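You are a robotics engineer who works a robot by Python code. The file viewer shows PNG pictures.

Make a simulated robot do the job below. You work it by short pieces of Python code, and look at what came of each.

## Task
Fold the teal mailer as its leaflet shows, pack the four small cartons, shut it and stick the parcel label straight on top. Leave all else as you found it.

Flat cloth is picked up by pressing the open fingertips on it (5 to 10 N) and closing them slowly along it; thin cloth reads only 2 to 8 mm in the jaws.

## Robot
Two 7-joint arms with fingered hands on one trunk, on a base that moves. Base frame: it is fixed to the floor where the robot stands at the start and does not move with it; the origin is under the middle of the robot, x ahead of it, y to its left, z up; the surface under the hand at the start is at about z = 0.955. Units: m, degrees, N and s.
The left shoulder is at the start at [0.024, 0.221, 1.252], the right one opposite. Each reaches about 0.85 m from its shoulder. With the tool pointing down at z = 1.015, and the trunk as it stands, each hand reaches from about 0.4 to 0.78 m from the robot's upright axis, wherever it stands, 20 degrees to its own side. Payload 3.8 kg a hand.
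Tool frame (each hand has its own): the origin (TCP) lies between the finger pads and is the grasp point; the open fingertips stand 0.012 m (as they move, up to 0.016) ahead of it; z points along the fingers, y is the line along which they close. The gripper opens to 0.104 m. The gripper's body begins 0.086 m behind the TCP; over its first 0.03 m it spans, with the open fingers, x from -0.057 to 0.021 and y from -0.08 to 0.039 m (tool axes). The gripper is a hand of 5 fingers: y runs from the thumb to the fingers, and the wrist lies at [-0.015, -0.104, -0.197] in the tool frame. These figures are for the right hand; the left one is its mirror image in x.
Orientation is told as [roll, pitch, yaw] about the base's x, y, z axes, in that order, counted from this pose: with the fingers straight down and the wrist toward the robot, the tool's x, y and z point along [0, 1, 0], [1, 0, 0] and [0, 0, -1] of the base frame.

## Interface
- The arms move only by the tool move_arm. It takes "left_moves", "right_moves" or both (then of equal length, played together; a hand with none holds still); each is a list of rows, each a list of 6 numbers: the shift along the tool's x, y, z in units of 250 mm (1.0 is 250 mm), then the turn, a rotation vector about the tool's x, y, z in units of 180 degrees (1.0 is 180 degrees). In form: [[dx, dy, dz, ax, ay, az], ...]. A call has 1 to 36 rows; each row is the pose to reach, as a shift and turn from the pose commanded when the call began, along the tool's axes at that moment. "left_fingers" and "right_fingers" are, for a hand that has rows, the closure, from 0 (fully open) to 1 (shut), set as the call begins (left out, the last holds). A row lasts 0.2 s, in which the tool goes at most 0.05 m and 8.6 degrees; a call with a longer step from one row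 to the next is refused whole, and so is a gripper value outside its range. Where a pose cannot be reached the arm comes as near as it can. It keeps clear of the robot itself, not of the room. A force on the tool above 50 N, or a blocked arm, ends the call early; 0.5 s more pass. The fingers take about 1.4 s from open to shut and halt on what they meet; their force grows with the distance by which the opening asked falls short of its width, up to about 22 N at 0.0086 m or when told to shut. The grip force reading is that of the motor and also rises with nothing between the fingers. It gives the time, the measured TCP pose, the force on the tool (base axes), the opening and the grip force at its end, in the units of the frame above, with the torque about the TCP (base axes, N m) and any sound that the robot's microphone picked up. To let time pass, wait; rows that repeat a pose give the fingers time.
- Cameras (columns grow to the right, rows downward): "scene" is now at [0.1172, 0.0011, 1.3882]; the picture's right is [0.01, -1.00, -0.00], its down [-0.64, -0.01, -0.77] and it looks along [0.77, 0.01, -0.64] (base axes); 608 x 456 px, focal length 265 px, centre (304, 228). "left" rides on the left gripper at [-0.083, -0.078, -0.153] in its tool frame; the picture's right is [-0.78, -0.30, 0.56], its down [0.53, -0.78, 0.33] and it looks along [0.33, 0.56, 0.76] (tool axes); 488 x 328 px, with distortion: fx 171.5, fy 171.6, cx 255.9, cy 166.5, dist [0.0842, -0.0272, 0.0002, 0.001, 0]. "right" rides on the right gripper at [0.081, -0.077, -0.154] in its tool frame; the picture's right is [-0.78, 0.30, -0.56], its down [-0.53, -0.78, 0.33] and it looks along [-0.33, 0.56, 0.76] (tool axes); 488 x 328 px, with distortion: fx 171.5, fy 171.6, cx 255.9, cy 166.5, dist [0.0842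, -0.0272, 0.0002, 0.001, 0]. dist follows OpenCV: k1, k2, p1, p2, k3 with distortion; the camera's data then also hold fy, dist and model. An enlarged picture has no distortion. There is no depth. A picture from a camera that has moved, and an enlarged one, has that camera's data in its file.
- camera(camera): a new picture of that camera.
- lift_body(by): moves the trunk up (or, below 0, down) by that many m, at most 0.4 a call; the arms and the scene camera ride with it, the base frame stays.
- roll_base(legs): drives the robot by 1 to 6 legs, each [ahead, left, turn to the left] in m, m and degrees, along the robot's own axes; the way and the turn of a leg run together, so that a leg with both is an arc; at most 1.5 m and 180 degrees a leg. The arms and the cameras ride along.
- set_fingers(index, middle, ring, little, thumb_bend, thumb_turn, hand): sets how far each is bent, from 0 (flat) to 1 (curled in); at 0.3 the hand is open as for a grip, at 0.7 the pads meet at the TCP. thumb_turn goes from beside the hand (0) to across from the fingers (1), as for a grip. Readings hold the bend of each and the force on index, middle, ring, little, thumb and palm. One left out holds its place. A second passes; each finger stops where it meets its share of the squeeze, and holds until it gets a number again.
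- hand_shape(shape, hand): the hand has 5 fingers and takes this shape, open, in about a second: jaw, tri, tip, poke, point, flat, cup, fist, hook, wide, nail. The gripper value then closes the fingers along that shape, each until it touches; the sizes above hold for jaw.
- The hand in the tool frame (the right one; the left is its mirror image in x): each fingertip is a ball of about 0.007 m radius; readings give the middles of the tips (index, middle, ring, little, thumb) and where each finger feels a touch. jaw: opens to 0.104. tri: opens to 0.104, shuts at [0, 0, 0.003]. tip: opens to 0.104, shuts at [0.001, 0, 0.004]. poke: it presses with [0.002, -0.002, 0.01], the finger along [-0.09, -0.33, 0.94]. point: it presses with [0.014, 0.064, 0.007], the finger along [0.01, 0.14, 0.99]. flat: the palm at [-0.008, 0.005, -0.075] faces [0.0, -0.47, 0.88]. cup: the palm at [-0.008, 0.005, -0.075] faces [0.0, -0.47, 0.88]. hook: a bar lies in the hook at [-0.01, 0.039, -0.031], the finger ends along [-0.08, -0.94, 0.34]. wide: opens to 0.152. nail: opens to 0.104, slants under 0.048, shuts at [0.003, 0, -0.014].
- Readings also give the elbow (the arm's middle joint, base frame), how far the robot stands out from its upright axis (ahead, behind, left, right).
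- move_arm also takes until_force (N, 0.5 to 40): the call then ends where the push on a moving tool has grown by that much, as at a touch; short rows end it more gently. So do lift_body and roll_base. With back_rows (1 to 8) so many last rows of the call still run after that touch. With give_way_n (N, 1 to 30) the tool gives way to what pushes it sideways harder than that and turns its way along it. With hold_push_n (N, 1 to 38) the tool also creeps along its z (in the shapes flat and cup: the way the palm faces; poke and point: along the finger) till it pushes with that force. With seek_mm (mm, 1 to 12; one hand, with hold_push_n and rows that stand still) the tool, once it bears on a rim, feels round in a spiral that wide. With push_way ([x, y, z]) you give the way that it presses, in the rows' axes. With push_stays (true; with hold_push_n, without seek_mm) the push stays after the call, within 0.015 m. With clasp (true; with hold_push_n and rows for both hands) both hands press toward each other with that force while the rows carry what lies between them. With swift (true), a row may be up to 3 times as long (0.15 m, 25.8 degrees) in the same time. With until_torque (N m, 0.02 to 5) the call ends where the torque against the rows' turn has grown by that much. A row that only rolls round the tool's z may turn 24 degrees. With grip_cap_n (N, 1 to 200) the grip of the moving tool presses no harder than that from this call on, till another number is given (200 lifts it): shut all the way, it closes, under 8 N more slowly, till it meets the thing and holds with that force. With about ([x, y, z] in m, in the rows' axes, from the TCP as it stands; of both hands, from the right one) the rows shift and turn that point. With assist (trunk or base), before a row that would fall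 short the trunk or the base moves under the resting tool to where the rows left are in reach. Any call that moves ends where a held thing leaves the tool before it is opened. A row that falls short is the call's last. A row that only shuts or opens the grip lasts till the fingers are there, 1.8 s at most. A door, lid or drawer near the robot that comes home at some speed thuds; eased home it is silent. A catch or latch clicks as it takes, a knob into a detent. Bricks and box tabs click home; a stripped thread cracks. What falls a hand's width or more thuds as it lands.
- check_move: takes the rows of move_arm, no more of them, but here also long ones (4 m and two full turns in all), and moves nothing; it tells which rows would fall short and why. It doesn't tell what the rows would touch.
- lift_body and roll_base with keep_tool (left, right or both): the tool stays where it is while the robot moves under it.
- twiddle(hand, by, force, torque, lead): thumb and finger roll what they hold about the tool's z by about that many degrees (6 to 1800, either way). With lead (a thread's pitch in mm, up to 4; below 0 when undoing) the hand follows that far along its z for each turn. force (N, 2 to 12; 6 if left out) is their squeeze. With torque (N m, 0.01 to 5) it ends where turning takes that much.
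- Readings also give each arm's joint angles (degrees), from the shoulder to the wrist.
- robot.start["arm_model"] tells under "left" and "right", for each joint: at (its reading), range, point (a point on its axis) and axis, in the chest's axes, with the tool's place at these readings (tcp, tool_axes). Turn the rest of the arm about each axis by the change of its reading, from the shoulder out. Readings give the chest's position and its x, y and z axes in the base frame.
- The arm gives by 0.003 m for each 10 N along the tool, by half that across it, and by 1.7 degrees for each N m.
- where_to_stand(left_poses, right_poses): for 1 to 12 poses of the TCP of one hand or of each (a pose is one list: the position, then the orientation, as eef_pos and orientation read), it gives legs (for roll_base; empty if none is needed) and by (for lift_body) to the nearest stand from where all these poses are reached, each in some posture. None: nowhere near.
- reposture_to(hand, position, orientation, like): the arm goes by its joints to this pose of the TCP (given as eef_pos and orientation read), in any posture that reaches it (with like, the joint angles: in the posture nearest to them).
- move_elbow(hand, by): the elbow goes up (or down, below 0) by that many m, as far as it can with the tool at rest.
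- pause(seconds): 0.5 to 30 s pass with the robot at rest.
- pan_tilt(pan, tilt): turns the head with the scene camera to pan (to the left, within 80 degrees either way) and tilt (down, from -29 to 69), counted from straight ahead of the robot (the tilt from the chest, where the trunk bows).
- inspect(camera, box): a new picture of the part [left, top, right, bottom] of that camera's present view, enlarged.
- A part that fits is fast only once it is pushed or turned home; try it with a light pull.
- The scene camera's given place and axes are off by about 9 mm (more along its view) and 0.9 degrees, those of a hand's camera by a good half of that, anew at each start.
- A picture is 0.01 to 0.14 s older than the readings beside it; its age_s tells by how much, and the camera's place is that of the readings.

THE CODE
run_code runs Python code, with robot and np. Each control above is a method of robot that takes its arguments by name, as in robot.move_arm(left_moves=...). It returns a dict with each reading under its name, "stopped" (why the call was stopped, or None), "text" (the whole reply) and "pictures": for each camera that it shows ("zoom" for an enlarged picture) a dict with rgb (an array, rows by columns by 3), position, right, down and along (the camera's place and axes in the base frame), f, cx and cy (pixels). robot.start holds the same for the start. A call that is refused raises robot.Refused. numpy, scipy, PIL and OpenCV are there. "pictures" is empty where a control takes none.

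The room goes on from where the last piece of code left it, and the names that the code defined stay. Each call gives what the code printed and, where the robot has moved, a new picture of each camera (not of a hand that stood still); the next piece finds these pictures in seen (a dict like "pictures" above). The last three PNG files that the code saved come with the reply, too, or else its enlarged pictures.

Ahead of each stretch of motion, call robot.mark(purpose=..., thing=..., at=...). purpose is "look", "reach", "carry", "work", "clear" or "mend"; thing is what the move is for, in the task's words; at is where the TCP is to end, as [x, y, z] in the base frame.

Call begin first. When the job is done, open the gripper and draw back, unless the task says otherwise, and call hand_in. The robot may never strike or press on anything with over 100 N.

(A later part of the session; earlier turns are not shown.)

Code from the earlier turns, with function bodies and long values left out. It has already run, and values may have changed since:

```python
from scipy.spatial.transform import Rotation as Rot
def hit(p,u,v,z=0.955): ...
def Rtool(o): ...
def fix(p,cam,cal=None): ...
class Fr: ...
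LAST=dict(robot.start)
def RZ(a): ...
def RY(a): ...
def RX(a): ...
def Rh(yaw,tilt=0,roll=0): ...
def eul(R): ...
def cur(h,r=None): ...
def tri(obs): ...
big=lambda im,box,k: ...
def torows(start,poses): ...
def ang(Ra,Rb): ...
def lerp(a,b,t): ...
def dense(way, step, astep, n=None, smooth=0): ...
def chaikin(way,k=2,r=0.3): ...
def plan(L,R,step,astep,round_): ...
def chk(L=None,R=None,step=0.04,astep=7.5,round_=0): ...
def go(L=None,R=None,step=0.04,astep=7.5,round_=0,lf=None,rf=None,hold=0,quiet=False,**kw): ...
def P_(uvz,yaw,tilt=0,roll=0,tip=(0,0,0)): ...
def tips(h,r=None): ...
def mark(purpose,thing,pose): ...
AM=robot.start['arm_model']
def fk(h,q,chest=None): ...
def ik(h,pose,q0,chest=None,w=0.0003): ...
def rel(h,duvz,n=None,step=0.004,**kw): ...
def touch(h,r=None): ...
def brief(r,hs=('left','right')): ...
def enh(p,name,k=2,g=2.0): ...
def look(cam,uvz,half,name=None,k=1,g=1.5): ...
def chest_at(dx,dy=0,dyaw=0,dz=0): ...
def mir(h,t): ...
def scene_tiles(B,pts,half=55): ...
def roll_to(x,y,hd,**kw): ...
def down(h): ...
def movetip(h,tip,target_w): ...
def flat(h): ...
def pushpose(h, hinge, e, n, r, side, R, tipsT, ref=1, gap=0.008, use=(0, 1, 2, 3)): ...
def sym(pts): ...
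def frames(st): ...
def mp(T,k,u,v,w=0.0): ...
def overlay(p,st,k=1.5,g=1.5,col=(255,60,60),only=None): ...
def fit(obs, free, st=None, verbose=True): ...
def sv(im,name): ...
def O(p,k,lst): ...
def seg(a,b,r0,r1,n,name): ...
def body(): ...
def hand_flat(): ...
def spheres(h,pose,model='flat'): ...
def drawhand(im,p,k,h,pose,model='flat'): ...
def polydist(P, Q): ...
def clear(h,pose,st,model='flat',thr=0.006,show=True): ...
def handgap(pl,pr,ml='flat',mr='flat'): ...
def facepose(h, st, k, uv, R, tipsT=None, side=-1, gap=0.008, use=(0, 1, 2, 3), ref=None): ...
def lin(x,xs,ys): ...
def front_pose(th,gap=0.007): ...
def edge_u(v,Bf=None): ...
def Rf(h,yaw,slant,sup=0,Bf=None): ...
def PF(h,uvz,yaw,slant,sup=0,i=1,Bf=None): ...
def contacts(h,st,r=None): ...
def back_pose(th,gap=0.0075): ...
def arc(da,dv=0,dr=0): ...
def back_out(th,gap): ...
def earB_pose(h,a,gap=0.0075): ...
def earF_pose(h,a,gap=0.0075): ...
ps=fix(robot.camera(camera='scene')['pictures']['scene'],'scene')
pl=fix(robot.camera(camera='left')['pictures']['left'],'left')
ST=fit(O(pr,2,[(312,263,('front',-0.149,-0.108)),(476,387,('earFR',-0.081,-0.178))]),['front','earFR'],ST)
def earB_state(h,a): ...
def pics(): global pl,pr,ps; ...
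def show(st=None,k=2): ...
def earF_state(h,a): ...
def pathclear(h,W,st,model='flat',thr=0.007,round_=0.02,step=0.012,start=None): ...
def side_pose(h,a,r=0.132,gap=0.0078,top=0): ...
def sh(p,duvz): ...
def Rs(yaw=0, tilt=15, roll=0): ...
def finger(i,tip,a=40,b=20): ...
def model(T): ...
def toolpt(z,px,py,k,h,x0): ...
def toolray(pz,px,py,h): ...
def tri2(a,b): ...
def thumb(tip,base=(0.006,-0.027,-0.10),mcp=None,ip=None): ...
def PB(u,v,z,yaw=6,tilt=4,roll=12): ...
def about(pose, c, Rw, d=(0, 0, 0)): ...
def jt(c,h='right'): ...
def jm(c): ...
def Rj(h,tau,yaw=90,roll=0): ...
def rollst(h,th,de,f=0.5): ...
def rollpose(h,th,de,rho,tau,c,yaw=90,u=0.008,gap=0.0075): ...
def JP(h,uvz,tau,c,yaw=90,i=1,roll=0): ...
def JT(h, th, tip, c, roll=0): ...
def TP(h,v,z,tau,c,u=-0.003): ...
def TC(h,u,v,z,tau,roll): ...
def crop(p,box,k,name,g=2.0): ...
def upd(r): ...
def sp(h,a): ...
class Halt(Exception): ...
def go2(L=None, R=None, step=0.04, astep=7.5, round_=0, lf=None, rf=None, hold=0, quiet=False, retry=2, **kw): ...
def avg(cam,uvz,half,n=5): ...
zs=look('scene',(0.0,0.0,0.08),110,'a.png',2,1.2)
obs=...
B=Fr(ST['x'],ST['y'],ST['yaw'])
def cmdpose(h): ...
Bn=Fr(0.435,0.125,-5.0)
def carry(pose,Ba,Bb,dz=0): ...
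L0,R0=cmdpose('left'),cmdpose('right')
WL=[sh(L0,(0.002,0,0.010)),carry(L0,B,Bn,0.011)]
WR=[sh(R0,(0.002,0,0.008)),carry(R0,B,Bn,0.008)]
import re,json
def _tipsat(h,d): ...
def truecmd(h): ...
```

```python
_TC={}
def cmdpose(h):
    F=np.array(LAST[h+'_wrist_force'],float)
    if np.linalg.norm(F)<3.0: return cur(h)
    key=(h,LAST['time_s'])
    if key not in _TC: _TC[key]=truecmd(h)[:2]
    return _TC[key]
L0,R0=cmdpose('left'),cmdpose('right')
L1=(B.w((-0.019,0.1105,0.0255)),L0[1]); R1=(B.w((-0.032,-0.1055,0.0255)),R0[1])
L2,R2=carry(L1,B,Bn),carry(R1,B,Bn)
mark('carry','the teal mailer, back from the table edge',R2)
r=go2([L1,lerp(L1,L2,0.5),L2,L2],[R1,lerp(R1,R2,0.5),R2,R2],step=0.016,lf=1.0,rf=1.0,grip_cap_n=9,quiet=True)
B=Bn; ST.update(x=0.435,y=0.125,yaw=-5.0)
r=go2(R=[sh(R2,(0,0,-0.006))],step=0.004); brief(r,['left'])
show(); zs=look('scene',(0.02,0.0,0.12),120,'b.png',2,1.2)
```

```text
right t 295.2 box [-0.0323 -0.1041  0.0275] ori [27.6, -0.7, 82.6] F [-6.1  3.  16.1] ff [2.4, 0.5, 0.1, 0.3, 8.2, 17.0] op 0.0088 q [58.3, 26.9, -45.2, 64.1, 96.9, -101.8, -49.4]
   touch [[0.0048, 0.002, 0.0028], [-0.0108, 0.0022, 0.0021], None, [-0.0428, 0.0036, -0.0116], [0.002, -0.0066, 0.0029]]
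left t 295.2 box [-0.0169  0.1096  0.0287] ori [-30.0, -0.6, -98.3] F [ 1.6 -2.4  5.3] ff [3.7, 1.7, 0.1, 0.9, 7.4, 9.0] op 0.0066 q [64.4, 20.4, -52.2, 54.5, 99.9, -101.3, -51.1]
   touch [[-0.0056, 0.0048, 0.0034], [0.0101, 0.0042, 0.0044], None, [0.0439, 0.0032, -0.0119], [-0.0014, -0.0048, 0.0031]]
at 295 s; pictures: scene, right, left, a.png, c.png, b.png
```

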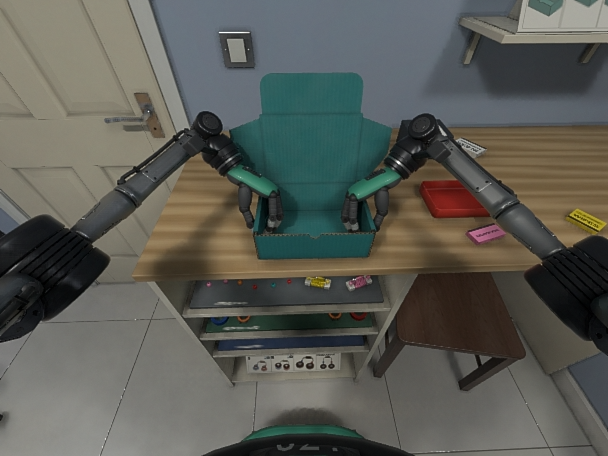

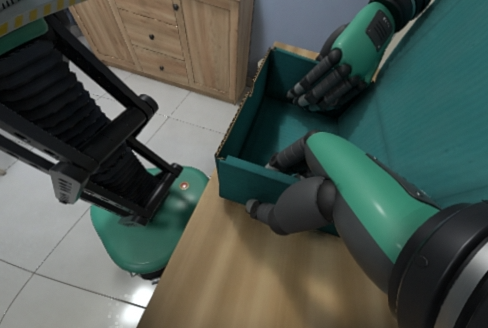

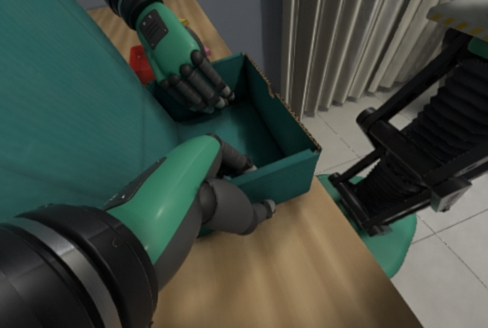

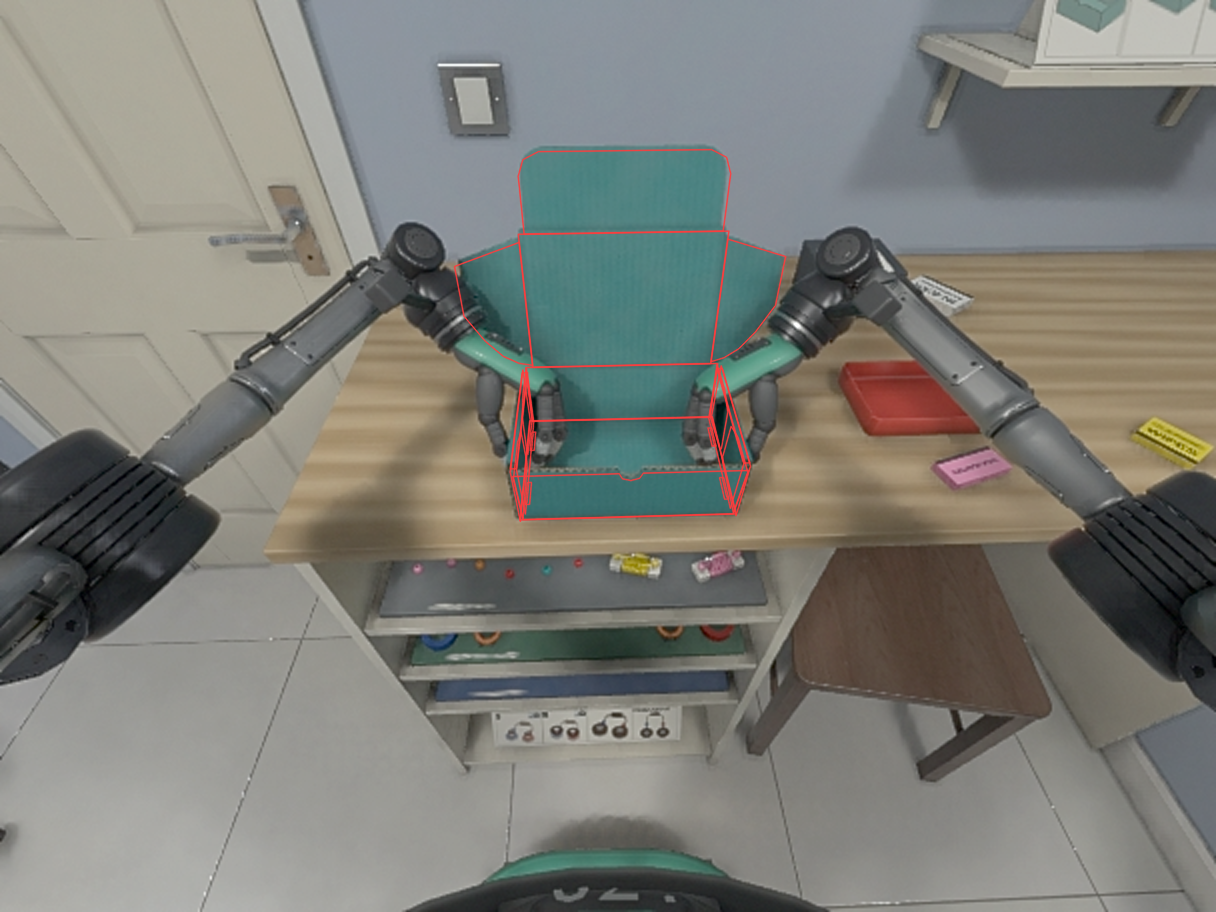

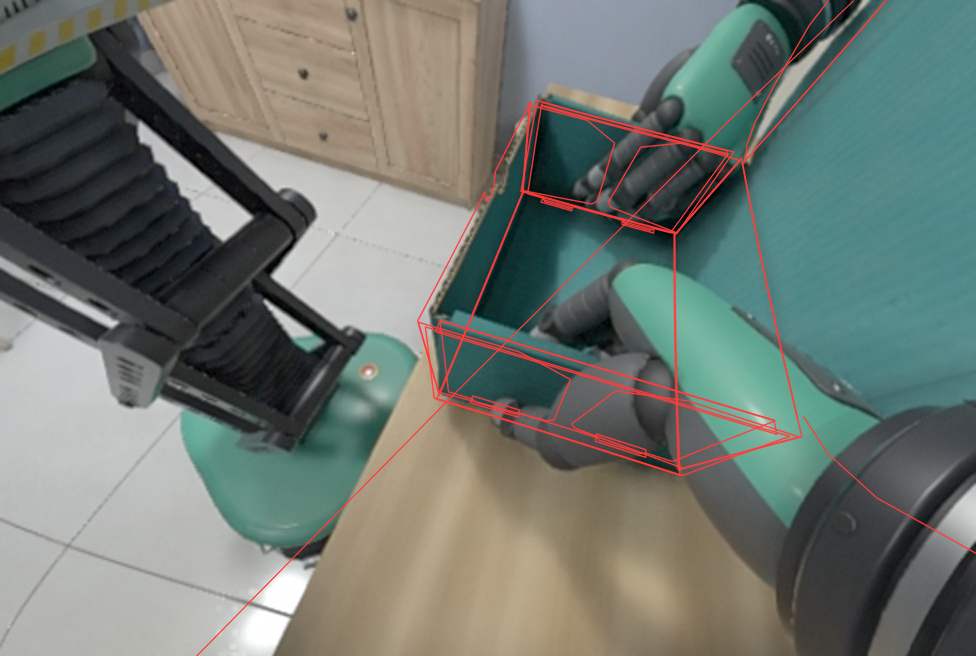

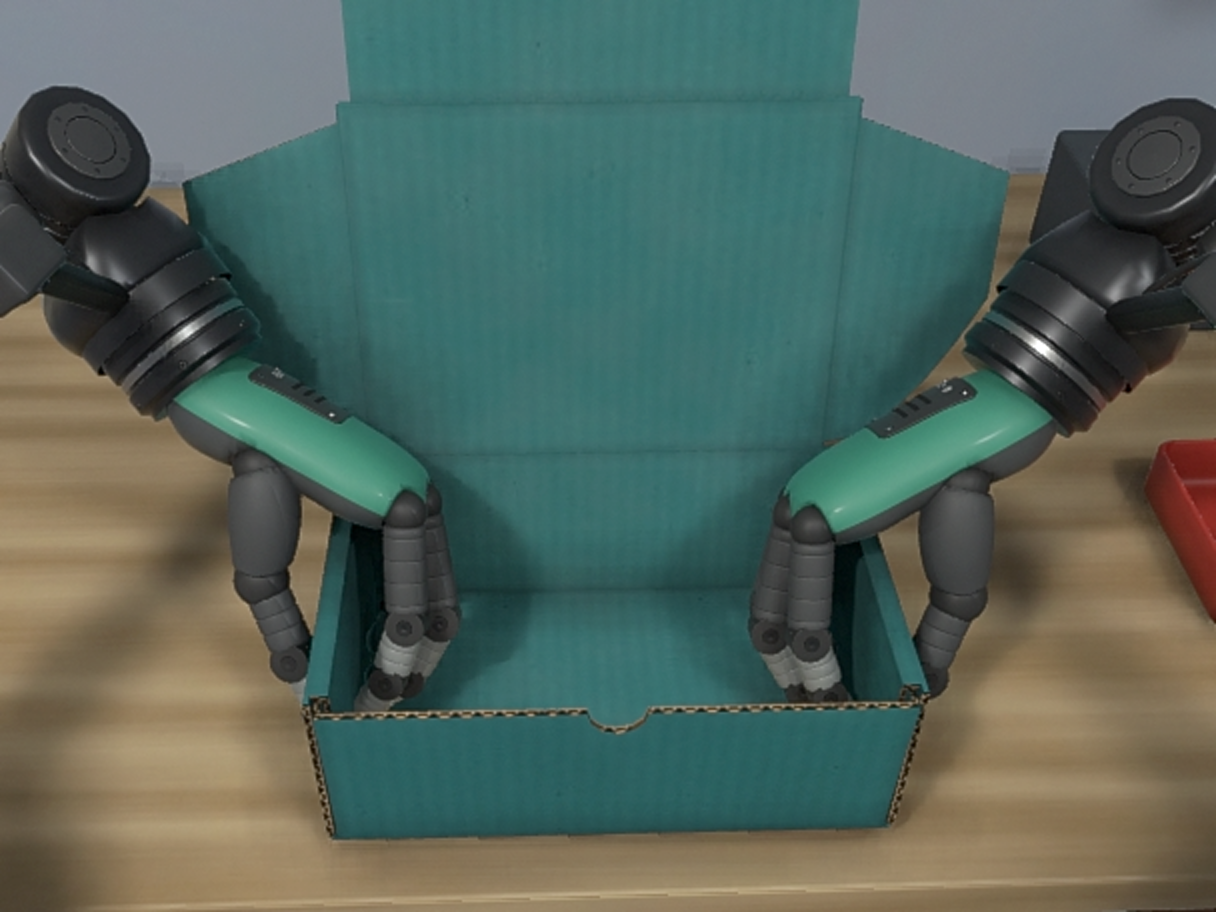

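```python
obs=O(zs,2,[(316,716,('front',-0.149,0.108)),(918,704,('front',-0.149,-0.108)),(619,731,('front',-0.138,0)),(331,836,('sideL',-0.0755,0.112)),(305,706,('sideL',-0.0755,0.187)),
 (892,824,('sideR',-0.0755,-0.112)),(926,695,('sideR',-0.0755,-0.187)),
 (500,589,('base',0.0737,0.1),('base',0.0737,-0.1)),(720,587,('base',0.0737,0.1),('base',0.0737,-0.1)),(480,454,('back',0.1485,0.1),('back',0.1485,-0.1)),(780,449,('back',0.1485,0.1),('back',0.1485,-0.1)),
 (337,103,('lid',0.2925,0.1)),(861,97,('lid',0.2925,-0.1)),(185,183,('wingL',0.263,0.1655)),(1008,173,('wingR',0.263,-0.1655))])
obs+=O(ps,2,[(625,146,('tuck',0.361,0.07),('tuck',0.361,-0.07))])
ST.update(fit(obs,['x','y','yaw','front','back','lid','tuck','wingL','wingR']))
B=Fr(ST['x'],ST['y'],ST['yaw'])
SV=np.diag([1,-1,1.]); SX=np.diag([-1,1,1.]); MH=np.array([[0,1,0],[0,0,1],[1,0,0.]])
def RS(h,yaw,tilt,roll):
    R=RZ(yaw)@RX(-tilt)@RY(roll)@MH
    return B.R@(R if h=='right' else SV@R@SX)
def wingpose(h,w,yaw,c,d=0.052,s=0.075,tilt=15,gap=0.008,st=None):
    sg=1 if h=='left' else -1; S='L' if h=='left' else 'R'; st=dict(st or ST,**{'wing'+S:w})
    X=mp(frames(st),'wing'+S,0.1485+s,sg*(0.1+d),-gap); R=RS(h,yaw,tilt,90-st['back']-st['lid'])
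    return (X-R@jt(c,h)[4],R),st
h='left'
WS=[(-8,12,0.5,0.054),(10,14,0.5,0.054),(30,17,0.5,0.053),(50,20,0.5,0.052),(70,24,0.5,0.052),(90,26,0.5,0.052),(105,25,0.5,0.052),(122,22,0.5,0.054)]
for w,yaw,c_,d in WS+[(150,12,0.75,0.045),(168,7,0.91,0.042)]:
    q,s_=wingpose(h,w,yaw,c_,d); print(w,B.l(q[0]).round(3),end=''); clear(h,q,s_,jm(c_),thr=0.009)
```

```text
{'x': 0.4372, 'y': 0.1254, 'yaw': -5.4, 'front': 87.9, 'back': 86.6, 'lid': -10.9, 'tuck': -2.3, 'wingL': -5.7, 'wingR': -6.4} res mm [1.4 1.8 0.9 2.4 3.7 2.8 3.  2.3 3.4 0.3 0.3 1.4 0.7 0.2 0.3 0.6]
-8 [0.145 0.15  0.138]    wingL/thumb -1 [0.223, 0.154, -0.008]
10 [0.128 0.151 0.142]    wingL/thumb -1 [0.223, 0.154, -0.008]
30 [0.111 0.145 0.147]    wingL/thumb -1 [0.223, 0.153, -0.008]
50 [0.096 0.133 0.15 ]    wingL/thumb -1 [0.223, 0.152, -0.008]
70 [0.084 0.116 0.153]    lid/index 8  wingL/index 8  wingL/thumb -1 [0.223, 0.152, -0.008]
90 [0.078 0.098 0.155]    lid/index 1 [0.228, 0.081, -0.009] lid/ring 7  lid/middle 3  wingL/ring 8  wingL/thumb -1 [0.223, 0.152, -0.008]
105 [0.078 0.085 0.155]    lid/index 1 [0.228, 0.068, -0.009] lid/ring 7  lid/middle 3  wingL/thumb -1 [0.223, 0.152, -0.008]
122 [0.08  0.07  0.154]    lid/index 5  lid/middle 6  wingL/thumb -1 [0.223, 0.154, -0.008]
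150 [0.089 0.065 0.152]    lid/index 3  lid/ring 6  lid/middle 4  wingL/thumb -1 [0.223, 0.145, -0.008]
168 [0.093 0.063 0.151]    lid/index 0 [0.229, 0.057, -0.008] lid/ring 2  lid/thumb 7  lid/little 4  lid/middle 0 [0.213, 0.061, -0.008] wingL/index 8  wingL/ring 8  wingL/thumb -1 [0.223, 0.142, -0.008] wingL/little 7  wingL/middle 8
at 295 s; pictures: none, as the robot has not moved
```

```python
st2=fit(obs,['x','y','z','pitch','yaw','front','back','lid','tuck','wingL','wingR'])
p0=cur('left')
Q0,_=wingpose(h,-8,12,0.5,0.054)
hov=sh(Q0,(0.0,0.05,0.005))
W=[sh(p0,(-0.006,0.0,0.02)),(B.w((-0.04,0.118,0.10)),Rj(h,8,90,-18)),lerp((B.w((-0.035,0.21,0.14)),Rj(h,8,90,-18)),sh(hov,(-0.18,0.01,0)),0.45),sh(hov,(-0.06,0.015,0)),hov]
W[2]=(B.w((-0.03,0.20,0.14)),W[2][1])
print([B.l(w[0]).round(3) for w in W], ang(p0[1],hov[1]))
stc=dict(ST,back=84,lid=-3,wingL=-3)
pathclear(h,W,stc,jm(0.5),thr=0.008,round_=0.25,start=p0)
chk(L=W+[wingpose(h,w,yaw,c_,d)[0] for w,yaw,c_,d in WS+[(150,12,0.75,0.045),(168,7,0.91,0.042)]],round_=0.1)
```

```text
{'x': 0.4317, 'y': 0.1262, 'z': 0.9613, 'pitch': 2.2, 'yaw': -5.4, 'front': 85.2, 'back': 86.4, 'lid': -8.6, 'tuck': -2.2, 'wingL': -7.2, 'wingR': -7.1} res mm [0.7 0.5 0.9 0.9 0.6 1.  0.6 0.3 0.7 0.1 0.1 0.7 0.3 0.4 0.7 0. ]
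[array([-0.026,  0.109,  0.049]), array([-0.04 ,  0.118,  0.1  ]), array([-0.03,  0.2 ,  0.14]), array([0.085, 0.215, 0.143]), array([0.145, 0.2  , 0.143])] 99.05010271103038
0 [-0.023  0.109  0.04 ] {'stripL/palm': 6, 'innerL/palm': 6, 'wingL/cuff': -7, 'wingL/palm': 4, 'wingL/wrist': -5}
1 [-0.027  0.11   0.052] {'wingL/cuff': 3, 'wingL/wrist': 6}
24 rows: every row is in reach
left fingertips at the last pose, as now bent (base frame): [[0.546, 0.172, 1.109], [0.543, 0.177, 1.094], [0.541, 0.187, 1.079], [0.538, 0.202, 1.066], [0.526, 0.177, 1.11]]
at 295 s; pictures: scene
```

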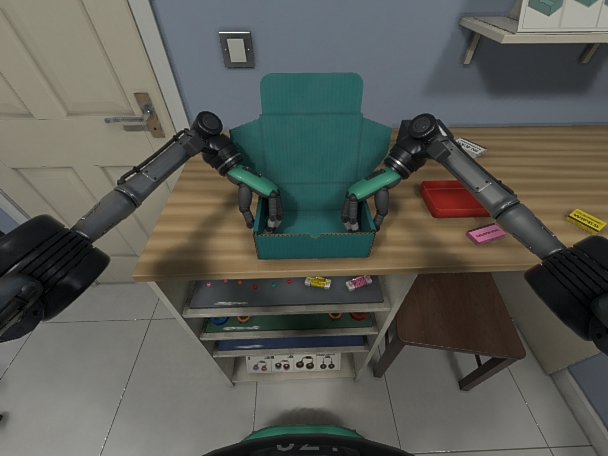

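```python
Rc=cmdpose('right')
mark('reach','left wing of the lid',hov)
Pl,n=plan(W,None,0.03,7.5,0.25)
Rn=sh(Rc,(-0.006,0,-0.002))
Pr=[lerp(Rc,Rn,min(1,(i+1)/3)) for i in range(n)]
def play(Pl=None,Pr=None,lf=None,rf=None,retry=2,quiet=False,**kw):
    P={k:v for k,v in (('left',Pl),('right',Pr)) if v is not None}; n=len(list(P.values())[0]); a=0; first=True
    while a<n:
        k=int(np.ceil((n-a)/36)); b=a+int(np.ceil((n-a)/k))
        args={h_+'_moves':torows(cmdpose(h_),P[h_][a:b]) for h_ in P}
        if first:
            if lf is not None: args['left_fingers']=lf
            if rf is not None: args['right_fingers']=rf
        first=False
        r=upd(robot.move_arm(**args,**kw))
        if r.get('heard'): print('HEARD',r['heard'])
        if r.get('stopped'):
            if 'left the tool' in r['stopped'] and retry>0:
                retry-=1; print('(lost contact, going on)',r['stopped'][:40])
                d=[sum(np.linalg.norm(P[h_][i][0]-cur(h_)[0])/0.04+ang(P[h_][i][1],cur(h_)[1])/7.5 for h_ in P) for i in range(a,b)]
                i=int(np.argmin(d)); a=a+i+(1 if d[i]<0.15 else 0); continue
            brief(r,list(P))
            if 'until_force' in kw or 'until_torque' in kw: return r
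            raise Halt(r['stopped'])
        a=b
    if not quiet: brief(r,list(P))
    return r
r=play(Pl['left'],Pr,lf=0.5)
show(); zs=look('scene',(0.02,0.0,0.12),120,'c.png',2,1.2)
```

```text
left t 299.7 box [0.1496 0.1981 0.1459] ori [-74.6, 13.6, -13.9] F [-0.1  0.2  0.4] ff [0.0, 0.0, 0.0, 0.1, 0.0, 0.0] op 0.053 q [60.6, 34.9, -37.1, 52.0, 113.0, -65.2, 20.3]
right t 299.7 box [-0.0375 -0.1003  0.0245] ori [28.5, -1.6, 81.5] F [ 0.1  4.7 15.6] ff [4.3, 4.5, 7.1, 2.1, 7.1, 5.7] op 0.008 q [57.1, 27.4, -44.4, 65.2, 97.8, -101.2, -48.3]
   touch [[0.006, 0.0053, 0.0047], [-0.0122, 0.007, 0.0046], [-0.0301, 0.0132, 0.005], [-0.0426, 0.0106, -0.0117], [0.0001, -0.005, 0.0018]]
at 300 s; pictures: scene, right, left, a.png, b.png, c.png
```

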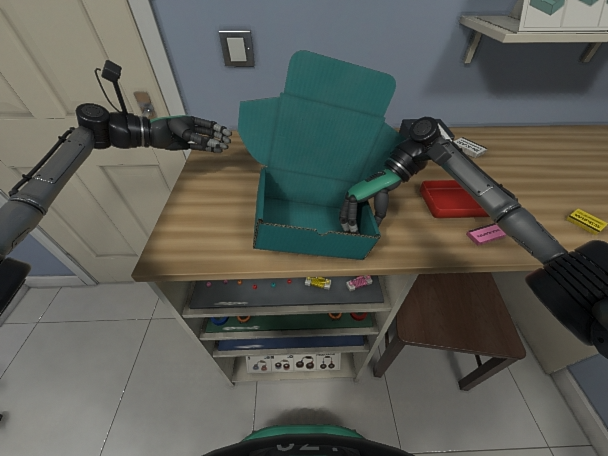

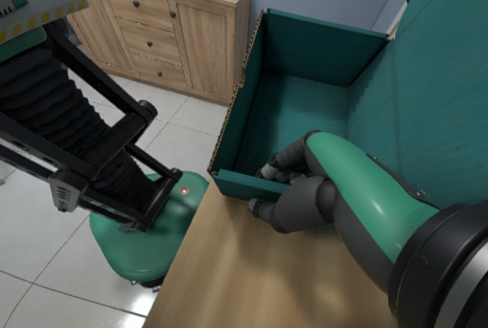

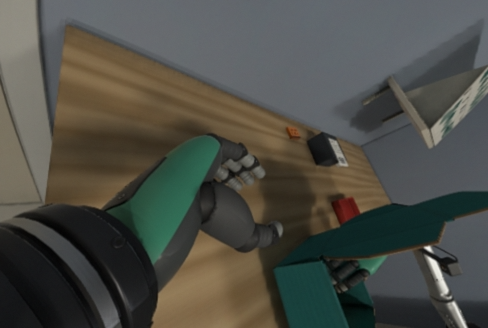

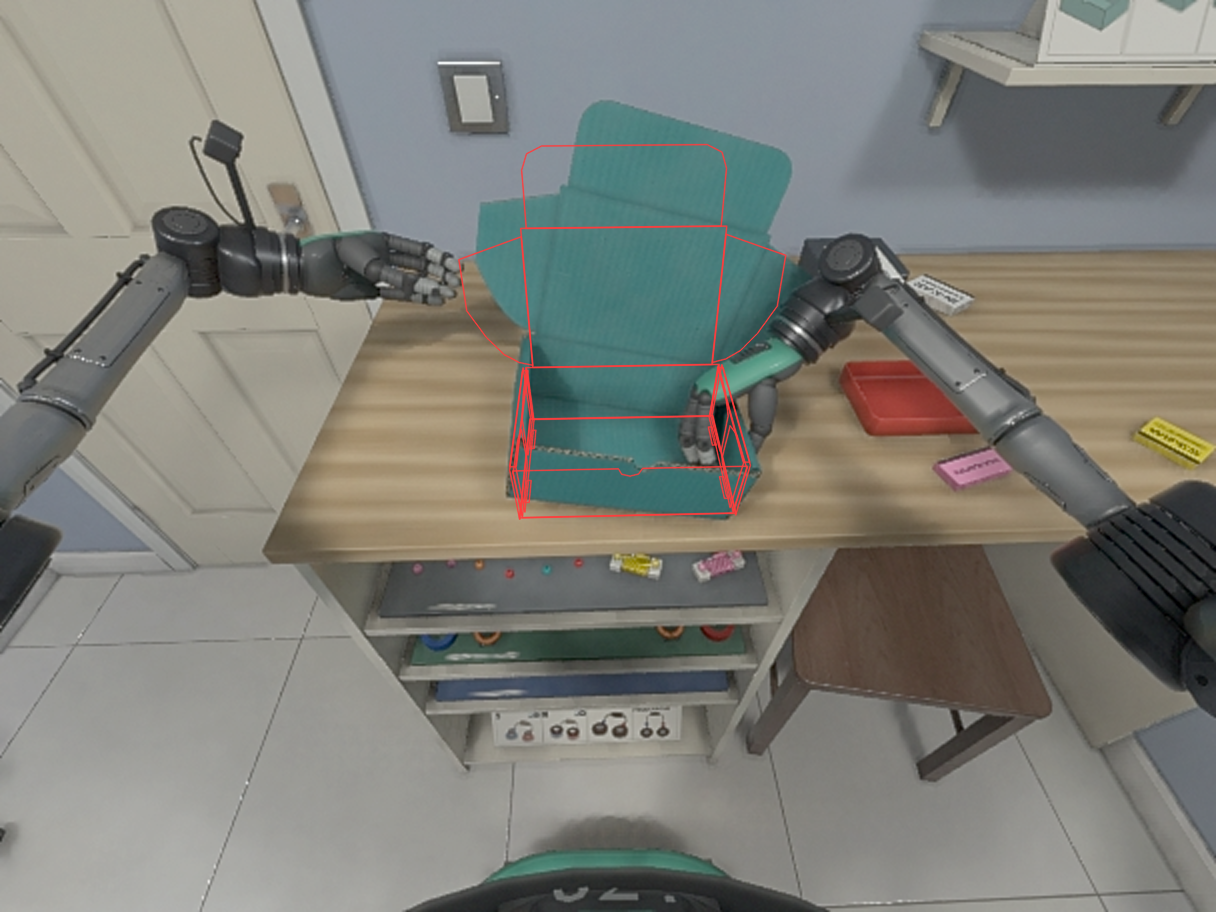

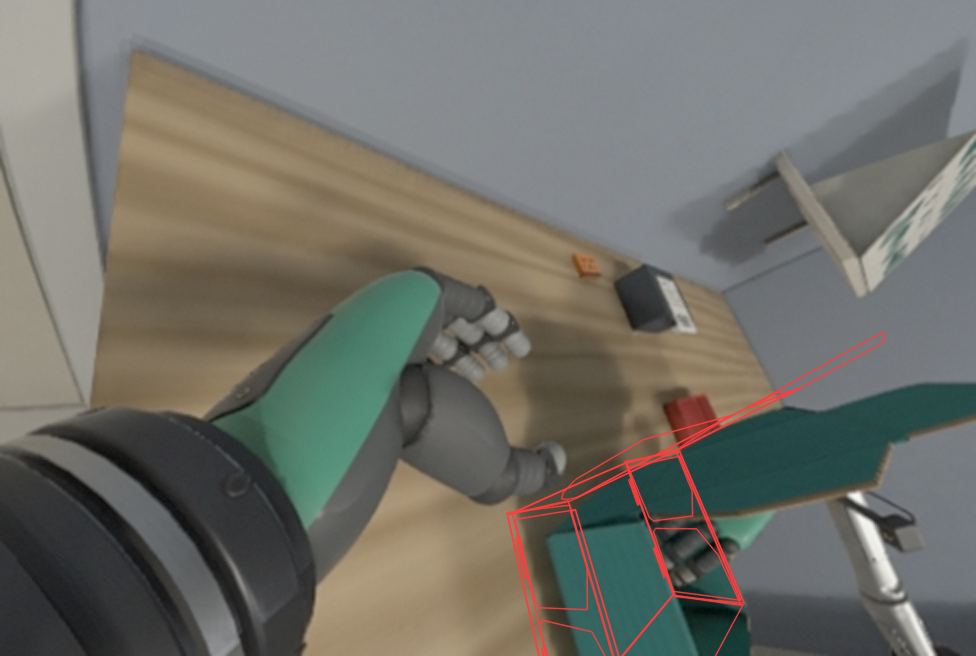

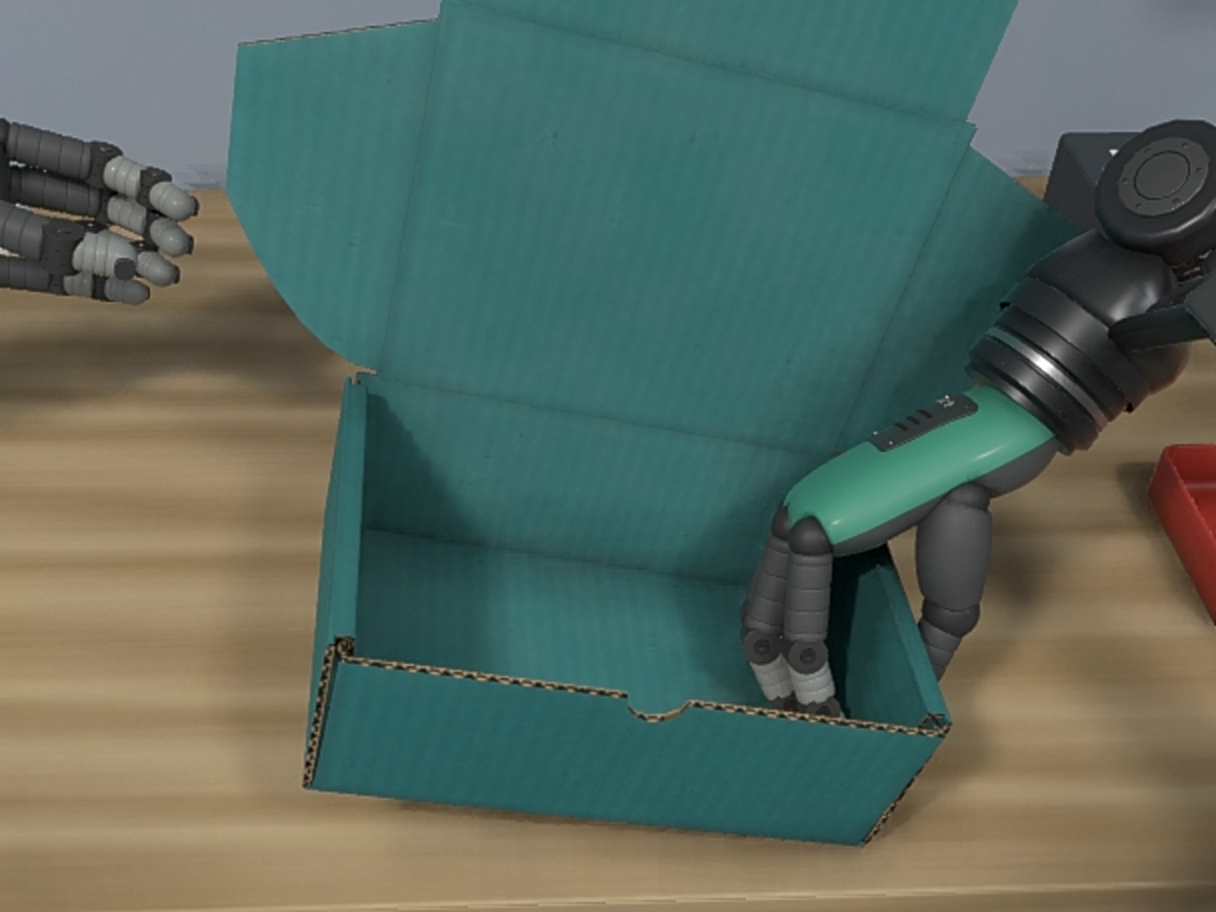

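```python
ST.update(x=0.4335,y=0.1262,yaw=-5.4,front=85.,back=84.,lid=-3.,tuck=-1.,wingL=-3.,wingR=-3.); B=Fr(ST['x'],ST['y'],ST['yaw'])
h='right'
H1=TC(h,-0.03,0.104,0.034,-2,14)
H2=TC(h,-0.015,0.088,0.020,0,3); H3=TC(h,-0.015,0.088,0.012,0,3)
clear(h,H2,ST,jm(0.35),thr=0.012); clear(h,H3,ST,jm(0.35),thr=0.012)
mark('mend','the teal mailer, tipped by the hold',H3)
r=go2(R=[H1],step=0.003,astep=3,rf=1.0,grip_cap_n=5)
ps=fix(robot.camera(camera='scene')['pictures']['scene'],'scene'); sv(overlay(ps,ST,2),'a.png')
```

```text
base/index 7  base/ring 9  base/middle 6  earFR/thumb 0 [-0.138, -0.172, -0.014] sideR/thumb -4 [-0.016, -0.19, -0.01] stripR/thumb -4 [-0.016, -0.177, -0.003] innerR/thumb 2  table/middle 7 
    base/index -1 [-0.021, -0.047, 0.007] base/ring 1 [0.013, -0.046, 0.009] base/thumb 11  base/middle -2 [-0.004, -0.047, 0.006] earFR/thumb 0 [-0.139, -0.172, -0.013] sideR/thumb -4 [-0.016, -0.192, -0.008] stripR/thumb -4 [-0.016, -0.179, -0.005] innerR/thumb 1 [-0.016, -0.188, 0.014] table/middle -1 []
right t 301.5 box [-0.0297 -0.1025  0.0353] ori [14.0, 1.9, 85.0] F [-0.6 -0.9  0.1] ff [3.0, 0.6, 0.0, 0.0, 3.7, 0.1] op 0.0076 q [55.2, 32.5, -44.1, 80.4, 91.4, -95.5, -49.6]
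   touch [[0.006, 0.005, 0.0035], [-0.0117, 0.0034, 0.0043], None, None, [-0.0001, -0.0041, 0.0017]]
at 302 s; pictures: scene, right, a.png
```

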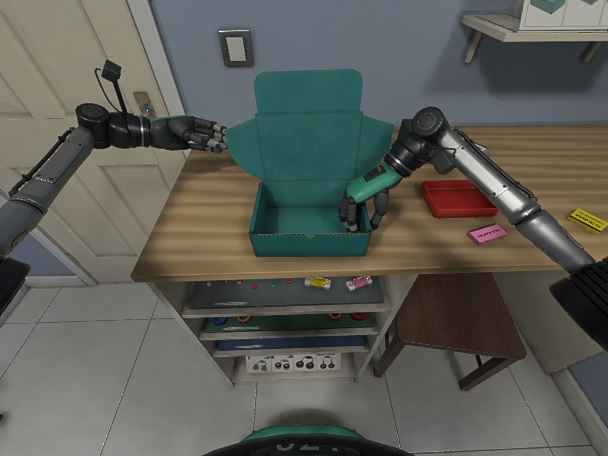

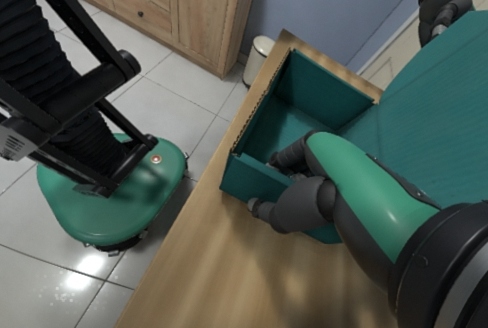

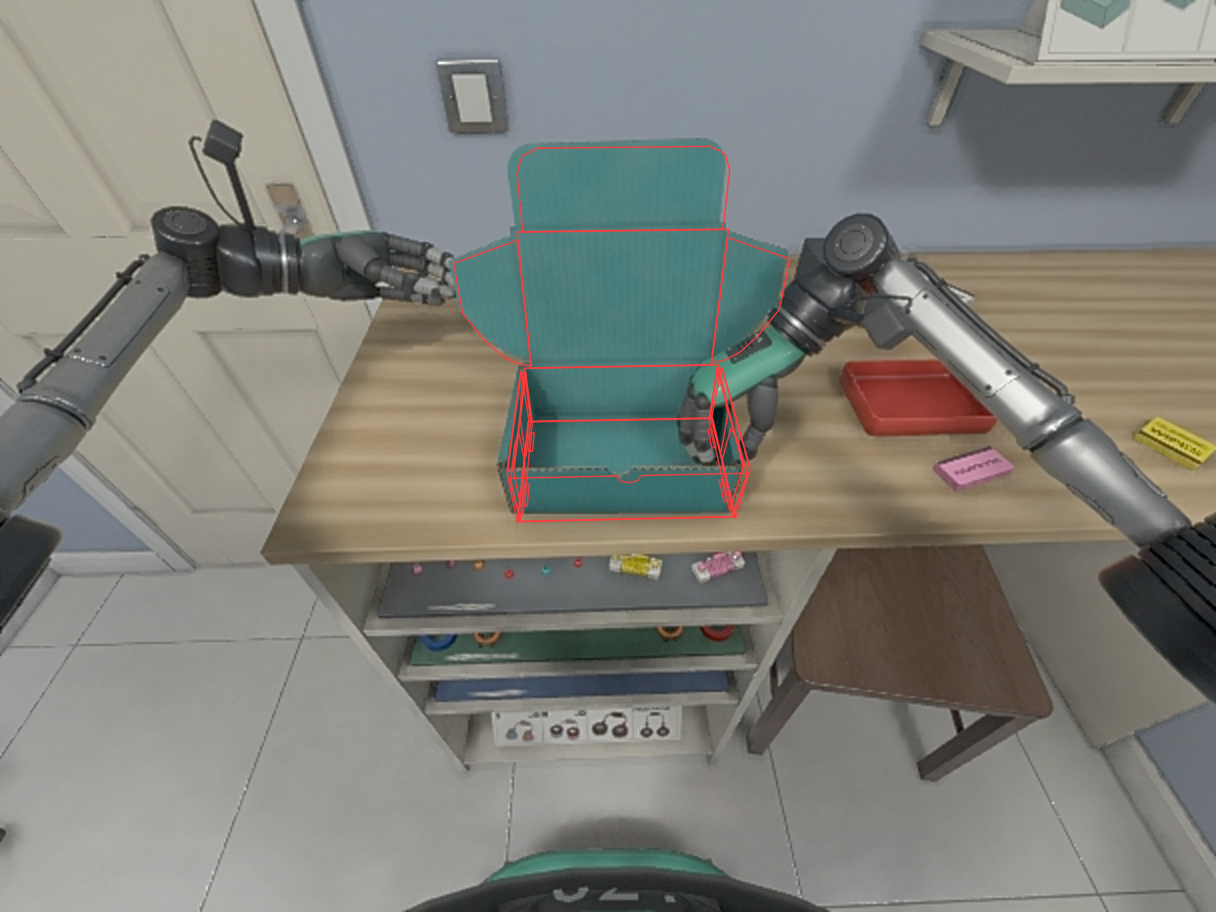

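```python
ST.update(x=0.437,y=0.131,yaw=-6.2); B=Fr(ST['x'],ST['y'],ST['yaw'])
for v,tau in ((0.096,0),(0.094,-8),(0.09,-12),(0.097,-8)):
    q=JP(h,(0.0,-v+0.043,0.0095),tau,0.3,90,1,4); print(v,tau,B.l(q[0]).round(3),end=''); clear(h,q,ST,jm(0.3),thr=0.012)
```

```text
0.096 0 [-0.011 -0.096  0.014]    base/index 2  base/ring 3  base/middle 0 [0.0, -0.053, 0.008] earFR/thumb 10  sideR/thumb 5  stripR/thumb 5  innerR/thumb 10  table/middle 1 []
0.094 -8 [-0.01  -0.093  0.02 ]    base/index 2  base/ring 2  base/middle 0 [0.0, -0.051, 0.008] earFR/thumb 3  earBR/thumb 12  sideR/thumb -4 [-0.01, -0.185, -0.01] stripR/thumb -4 [-0.009, -0.18, -0.007] innerR/thumb 1 [-0.009, -0.186, 0.013] table/middle 1 []
0.09 -12 [-0.01  -0.089  0.023]    base/index 2  base/ring 2  base/middle 0 [-0.0, -0.047, 0.008] earFR/thumb -1 [-0.134, -0.178, -0.01] earBR/thumb 10  sideR/thumb -11 [-0.009, -0.19, -0.002] stripR/thumb -11 [-0.009, -0.185, -0.003] innerR/thumb -6 [-0.009, -0.19, 0.008] table/middle 1 []
0.097 -8 [-0.01  -0.096  0.02 ]    base/index 2  base/ring 2  base/middle 0 [0.0, -0.054, 0.008] earFR/thumb 5  sideR/thumb -1 [-0.009, -0.194, -0.01] stripR/thumb -1 [-0.009, -0.177, -0.007] innerR/thumb 4  table/middle 1 []
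at 302 s; pictures: none, as the robot has not moved
```

```python
q=JP(h,(0.0,-0.053,0.0095),1,0.3,90,1,4)
mark('work','hold the mailer down',q)
r=go2(R=[lerp(cur(h),sh(q,(0,0,0.012)),0.3),sh(q,(0,0,0.008)),sh(q,(0,0,-0.006))],step=0.005,astep=3,rf=0.3,round_=0.25)
zs=look('scene',(0.02,0.0,0.12),120,'c.png',2,1.2)
pics(); sv(overlay(pl,ST,2),'b.png')
```

```text
right t 303.9 box [-0.0085 -0.0957  0.0128] ori [3.5, -1.9, 84.0] F [-1.3 -0.7 13.5] ff [0.1, 11.7, 0.1, 0.0, 1.4, 0.0] op 0.0734 q [51.4, 34.1, -43.8, 83.4, 88.5, -84.4, -55.9]
   touch [None, [-0.0155, 0.0418, 0.0096], None, None, [-0.0051, -0.0491, 0.0112]]
at 304 s; pictures: scene, right, c.png, b.png
```

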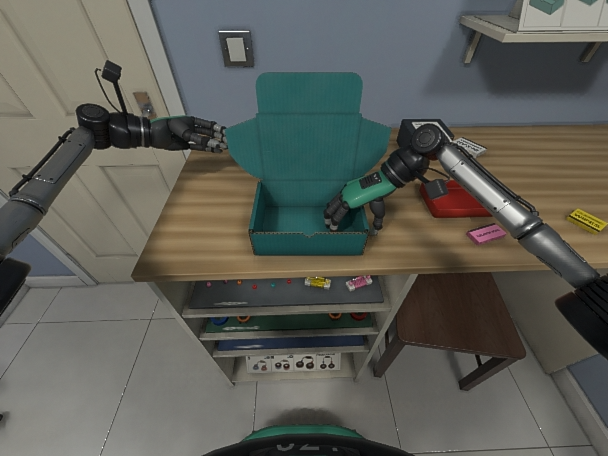

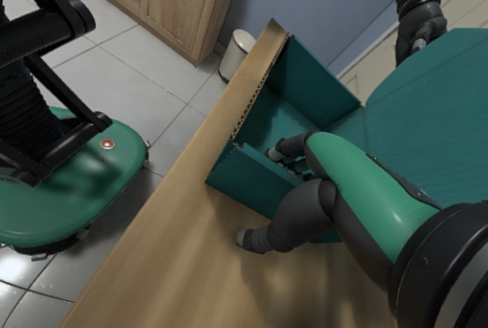

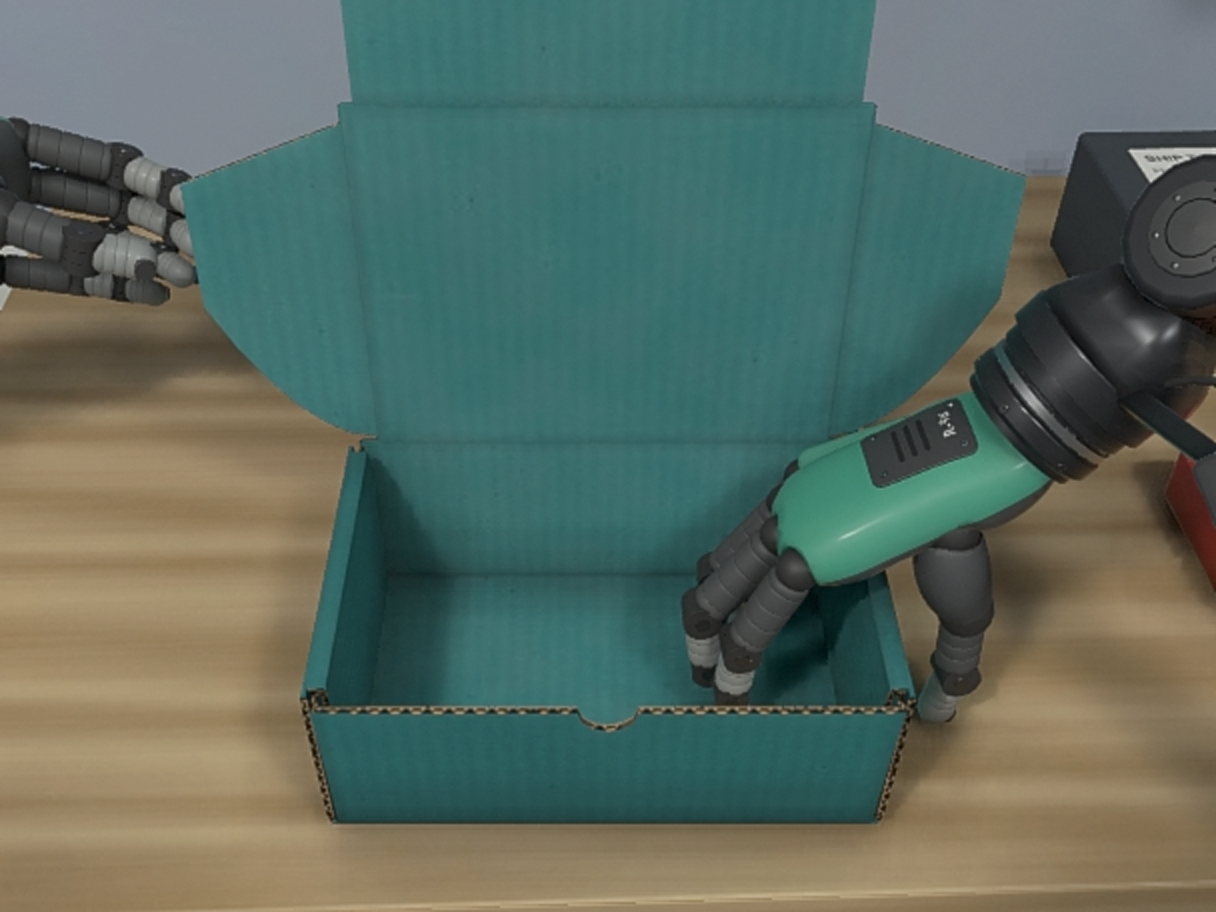

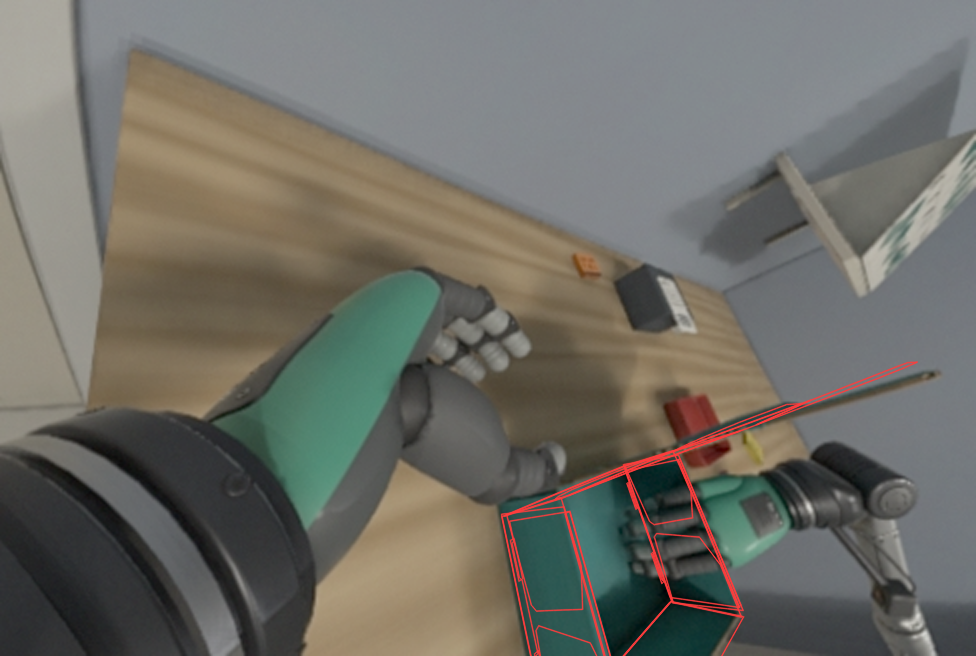

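```python
zl=look('left',(0.09,0.13,0.16),130,'b.png',2,1.3)
obs=O(zs,2,[(316,711,('front',-0.149,0.108)),(906,710,('front',-0.149,-0.108)),(608,728,('front',-0.138,0)),(332,820,('sideL',-0.0755,0.112)),(304,700,('sideL',-0.0755,0.187)),
 (880,820,('sideR',-0.0755,-0.112)),(913,700,('sideR',-0.0755,-0.187)),
 (420,575,('base',0.0737,0.1),('base',0.0737,-0.1)),(660,574,('base',0.0737,0.1),('base',0.0737,-0.1)),(420,442,('back',0.1485,0.1),('back',0.1485,-0.1)),(780,441,('back',0.1485,0.1),('back',0.1485,-0.1)),
 (339,104,('lid',0.2925,0.1)),(875,104,('lid',0.2925,-0.1)),(183,186,('wingL',0.263,0.1655)),(1025,176,('wingR',0.263,-0.1655)),(1001,295,('wingR',0.211,-0.1655))])
obs+=O(pl,2,[(940,374,('tuck',0.361,0.075),('tuck',0.361,-0.075)),(500,505,('sideL',0.0755,0.112))])
st=fit(obs,['x','y','yaw','front','back','lid','tuck','wingL','wingR'])
sv(overlay(zl,st,2),'b.png'); sv(overlay(zs,st,2),'a.png')
```

```text
{'x': 0.4457, 'y': 0.1321, 'yaw': -6.9, 'front': 84.9, 'back': 83.9, 'lid': -0.2, 'tuck': 4.2, 'wingL': 1.2, 'wingR': -7.6} res mm [1.  0.3 0.6 1.6 0.9 0.9 0.7 0.7 1.  0.4 0.2 1.5 0.6 0.  0.5 2.3 0.  2.4]
at 304 s; pictures: b.png, a.png
```

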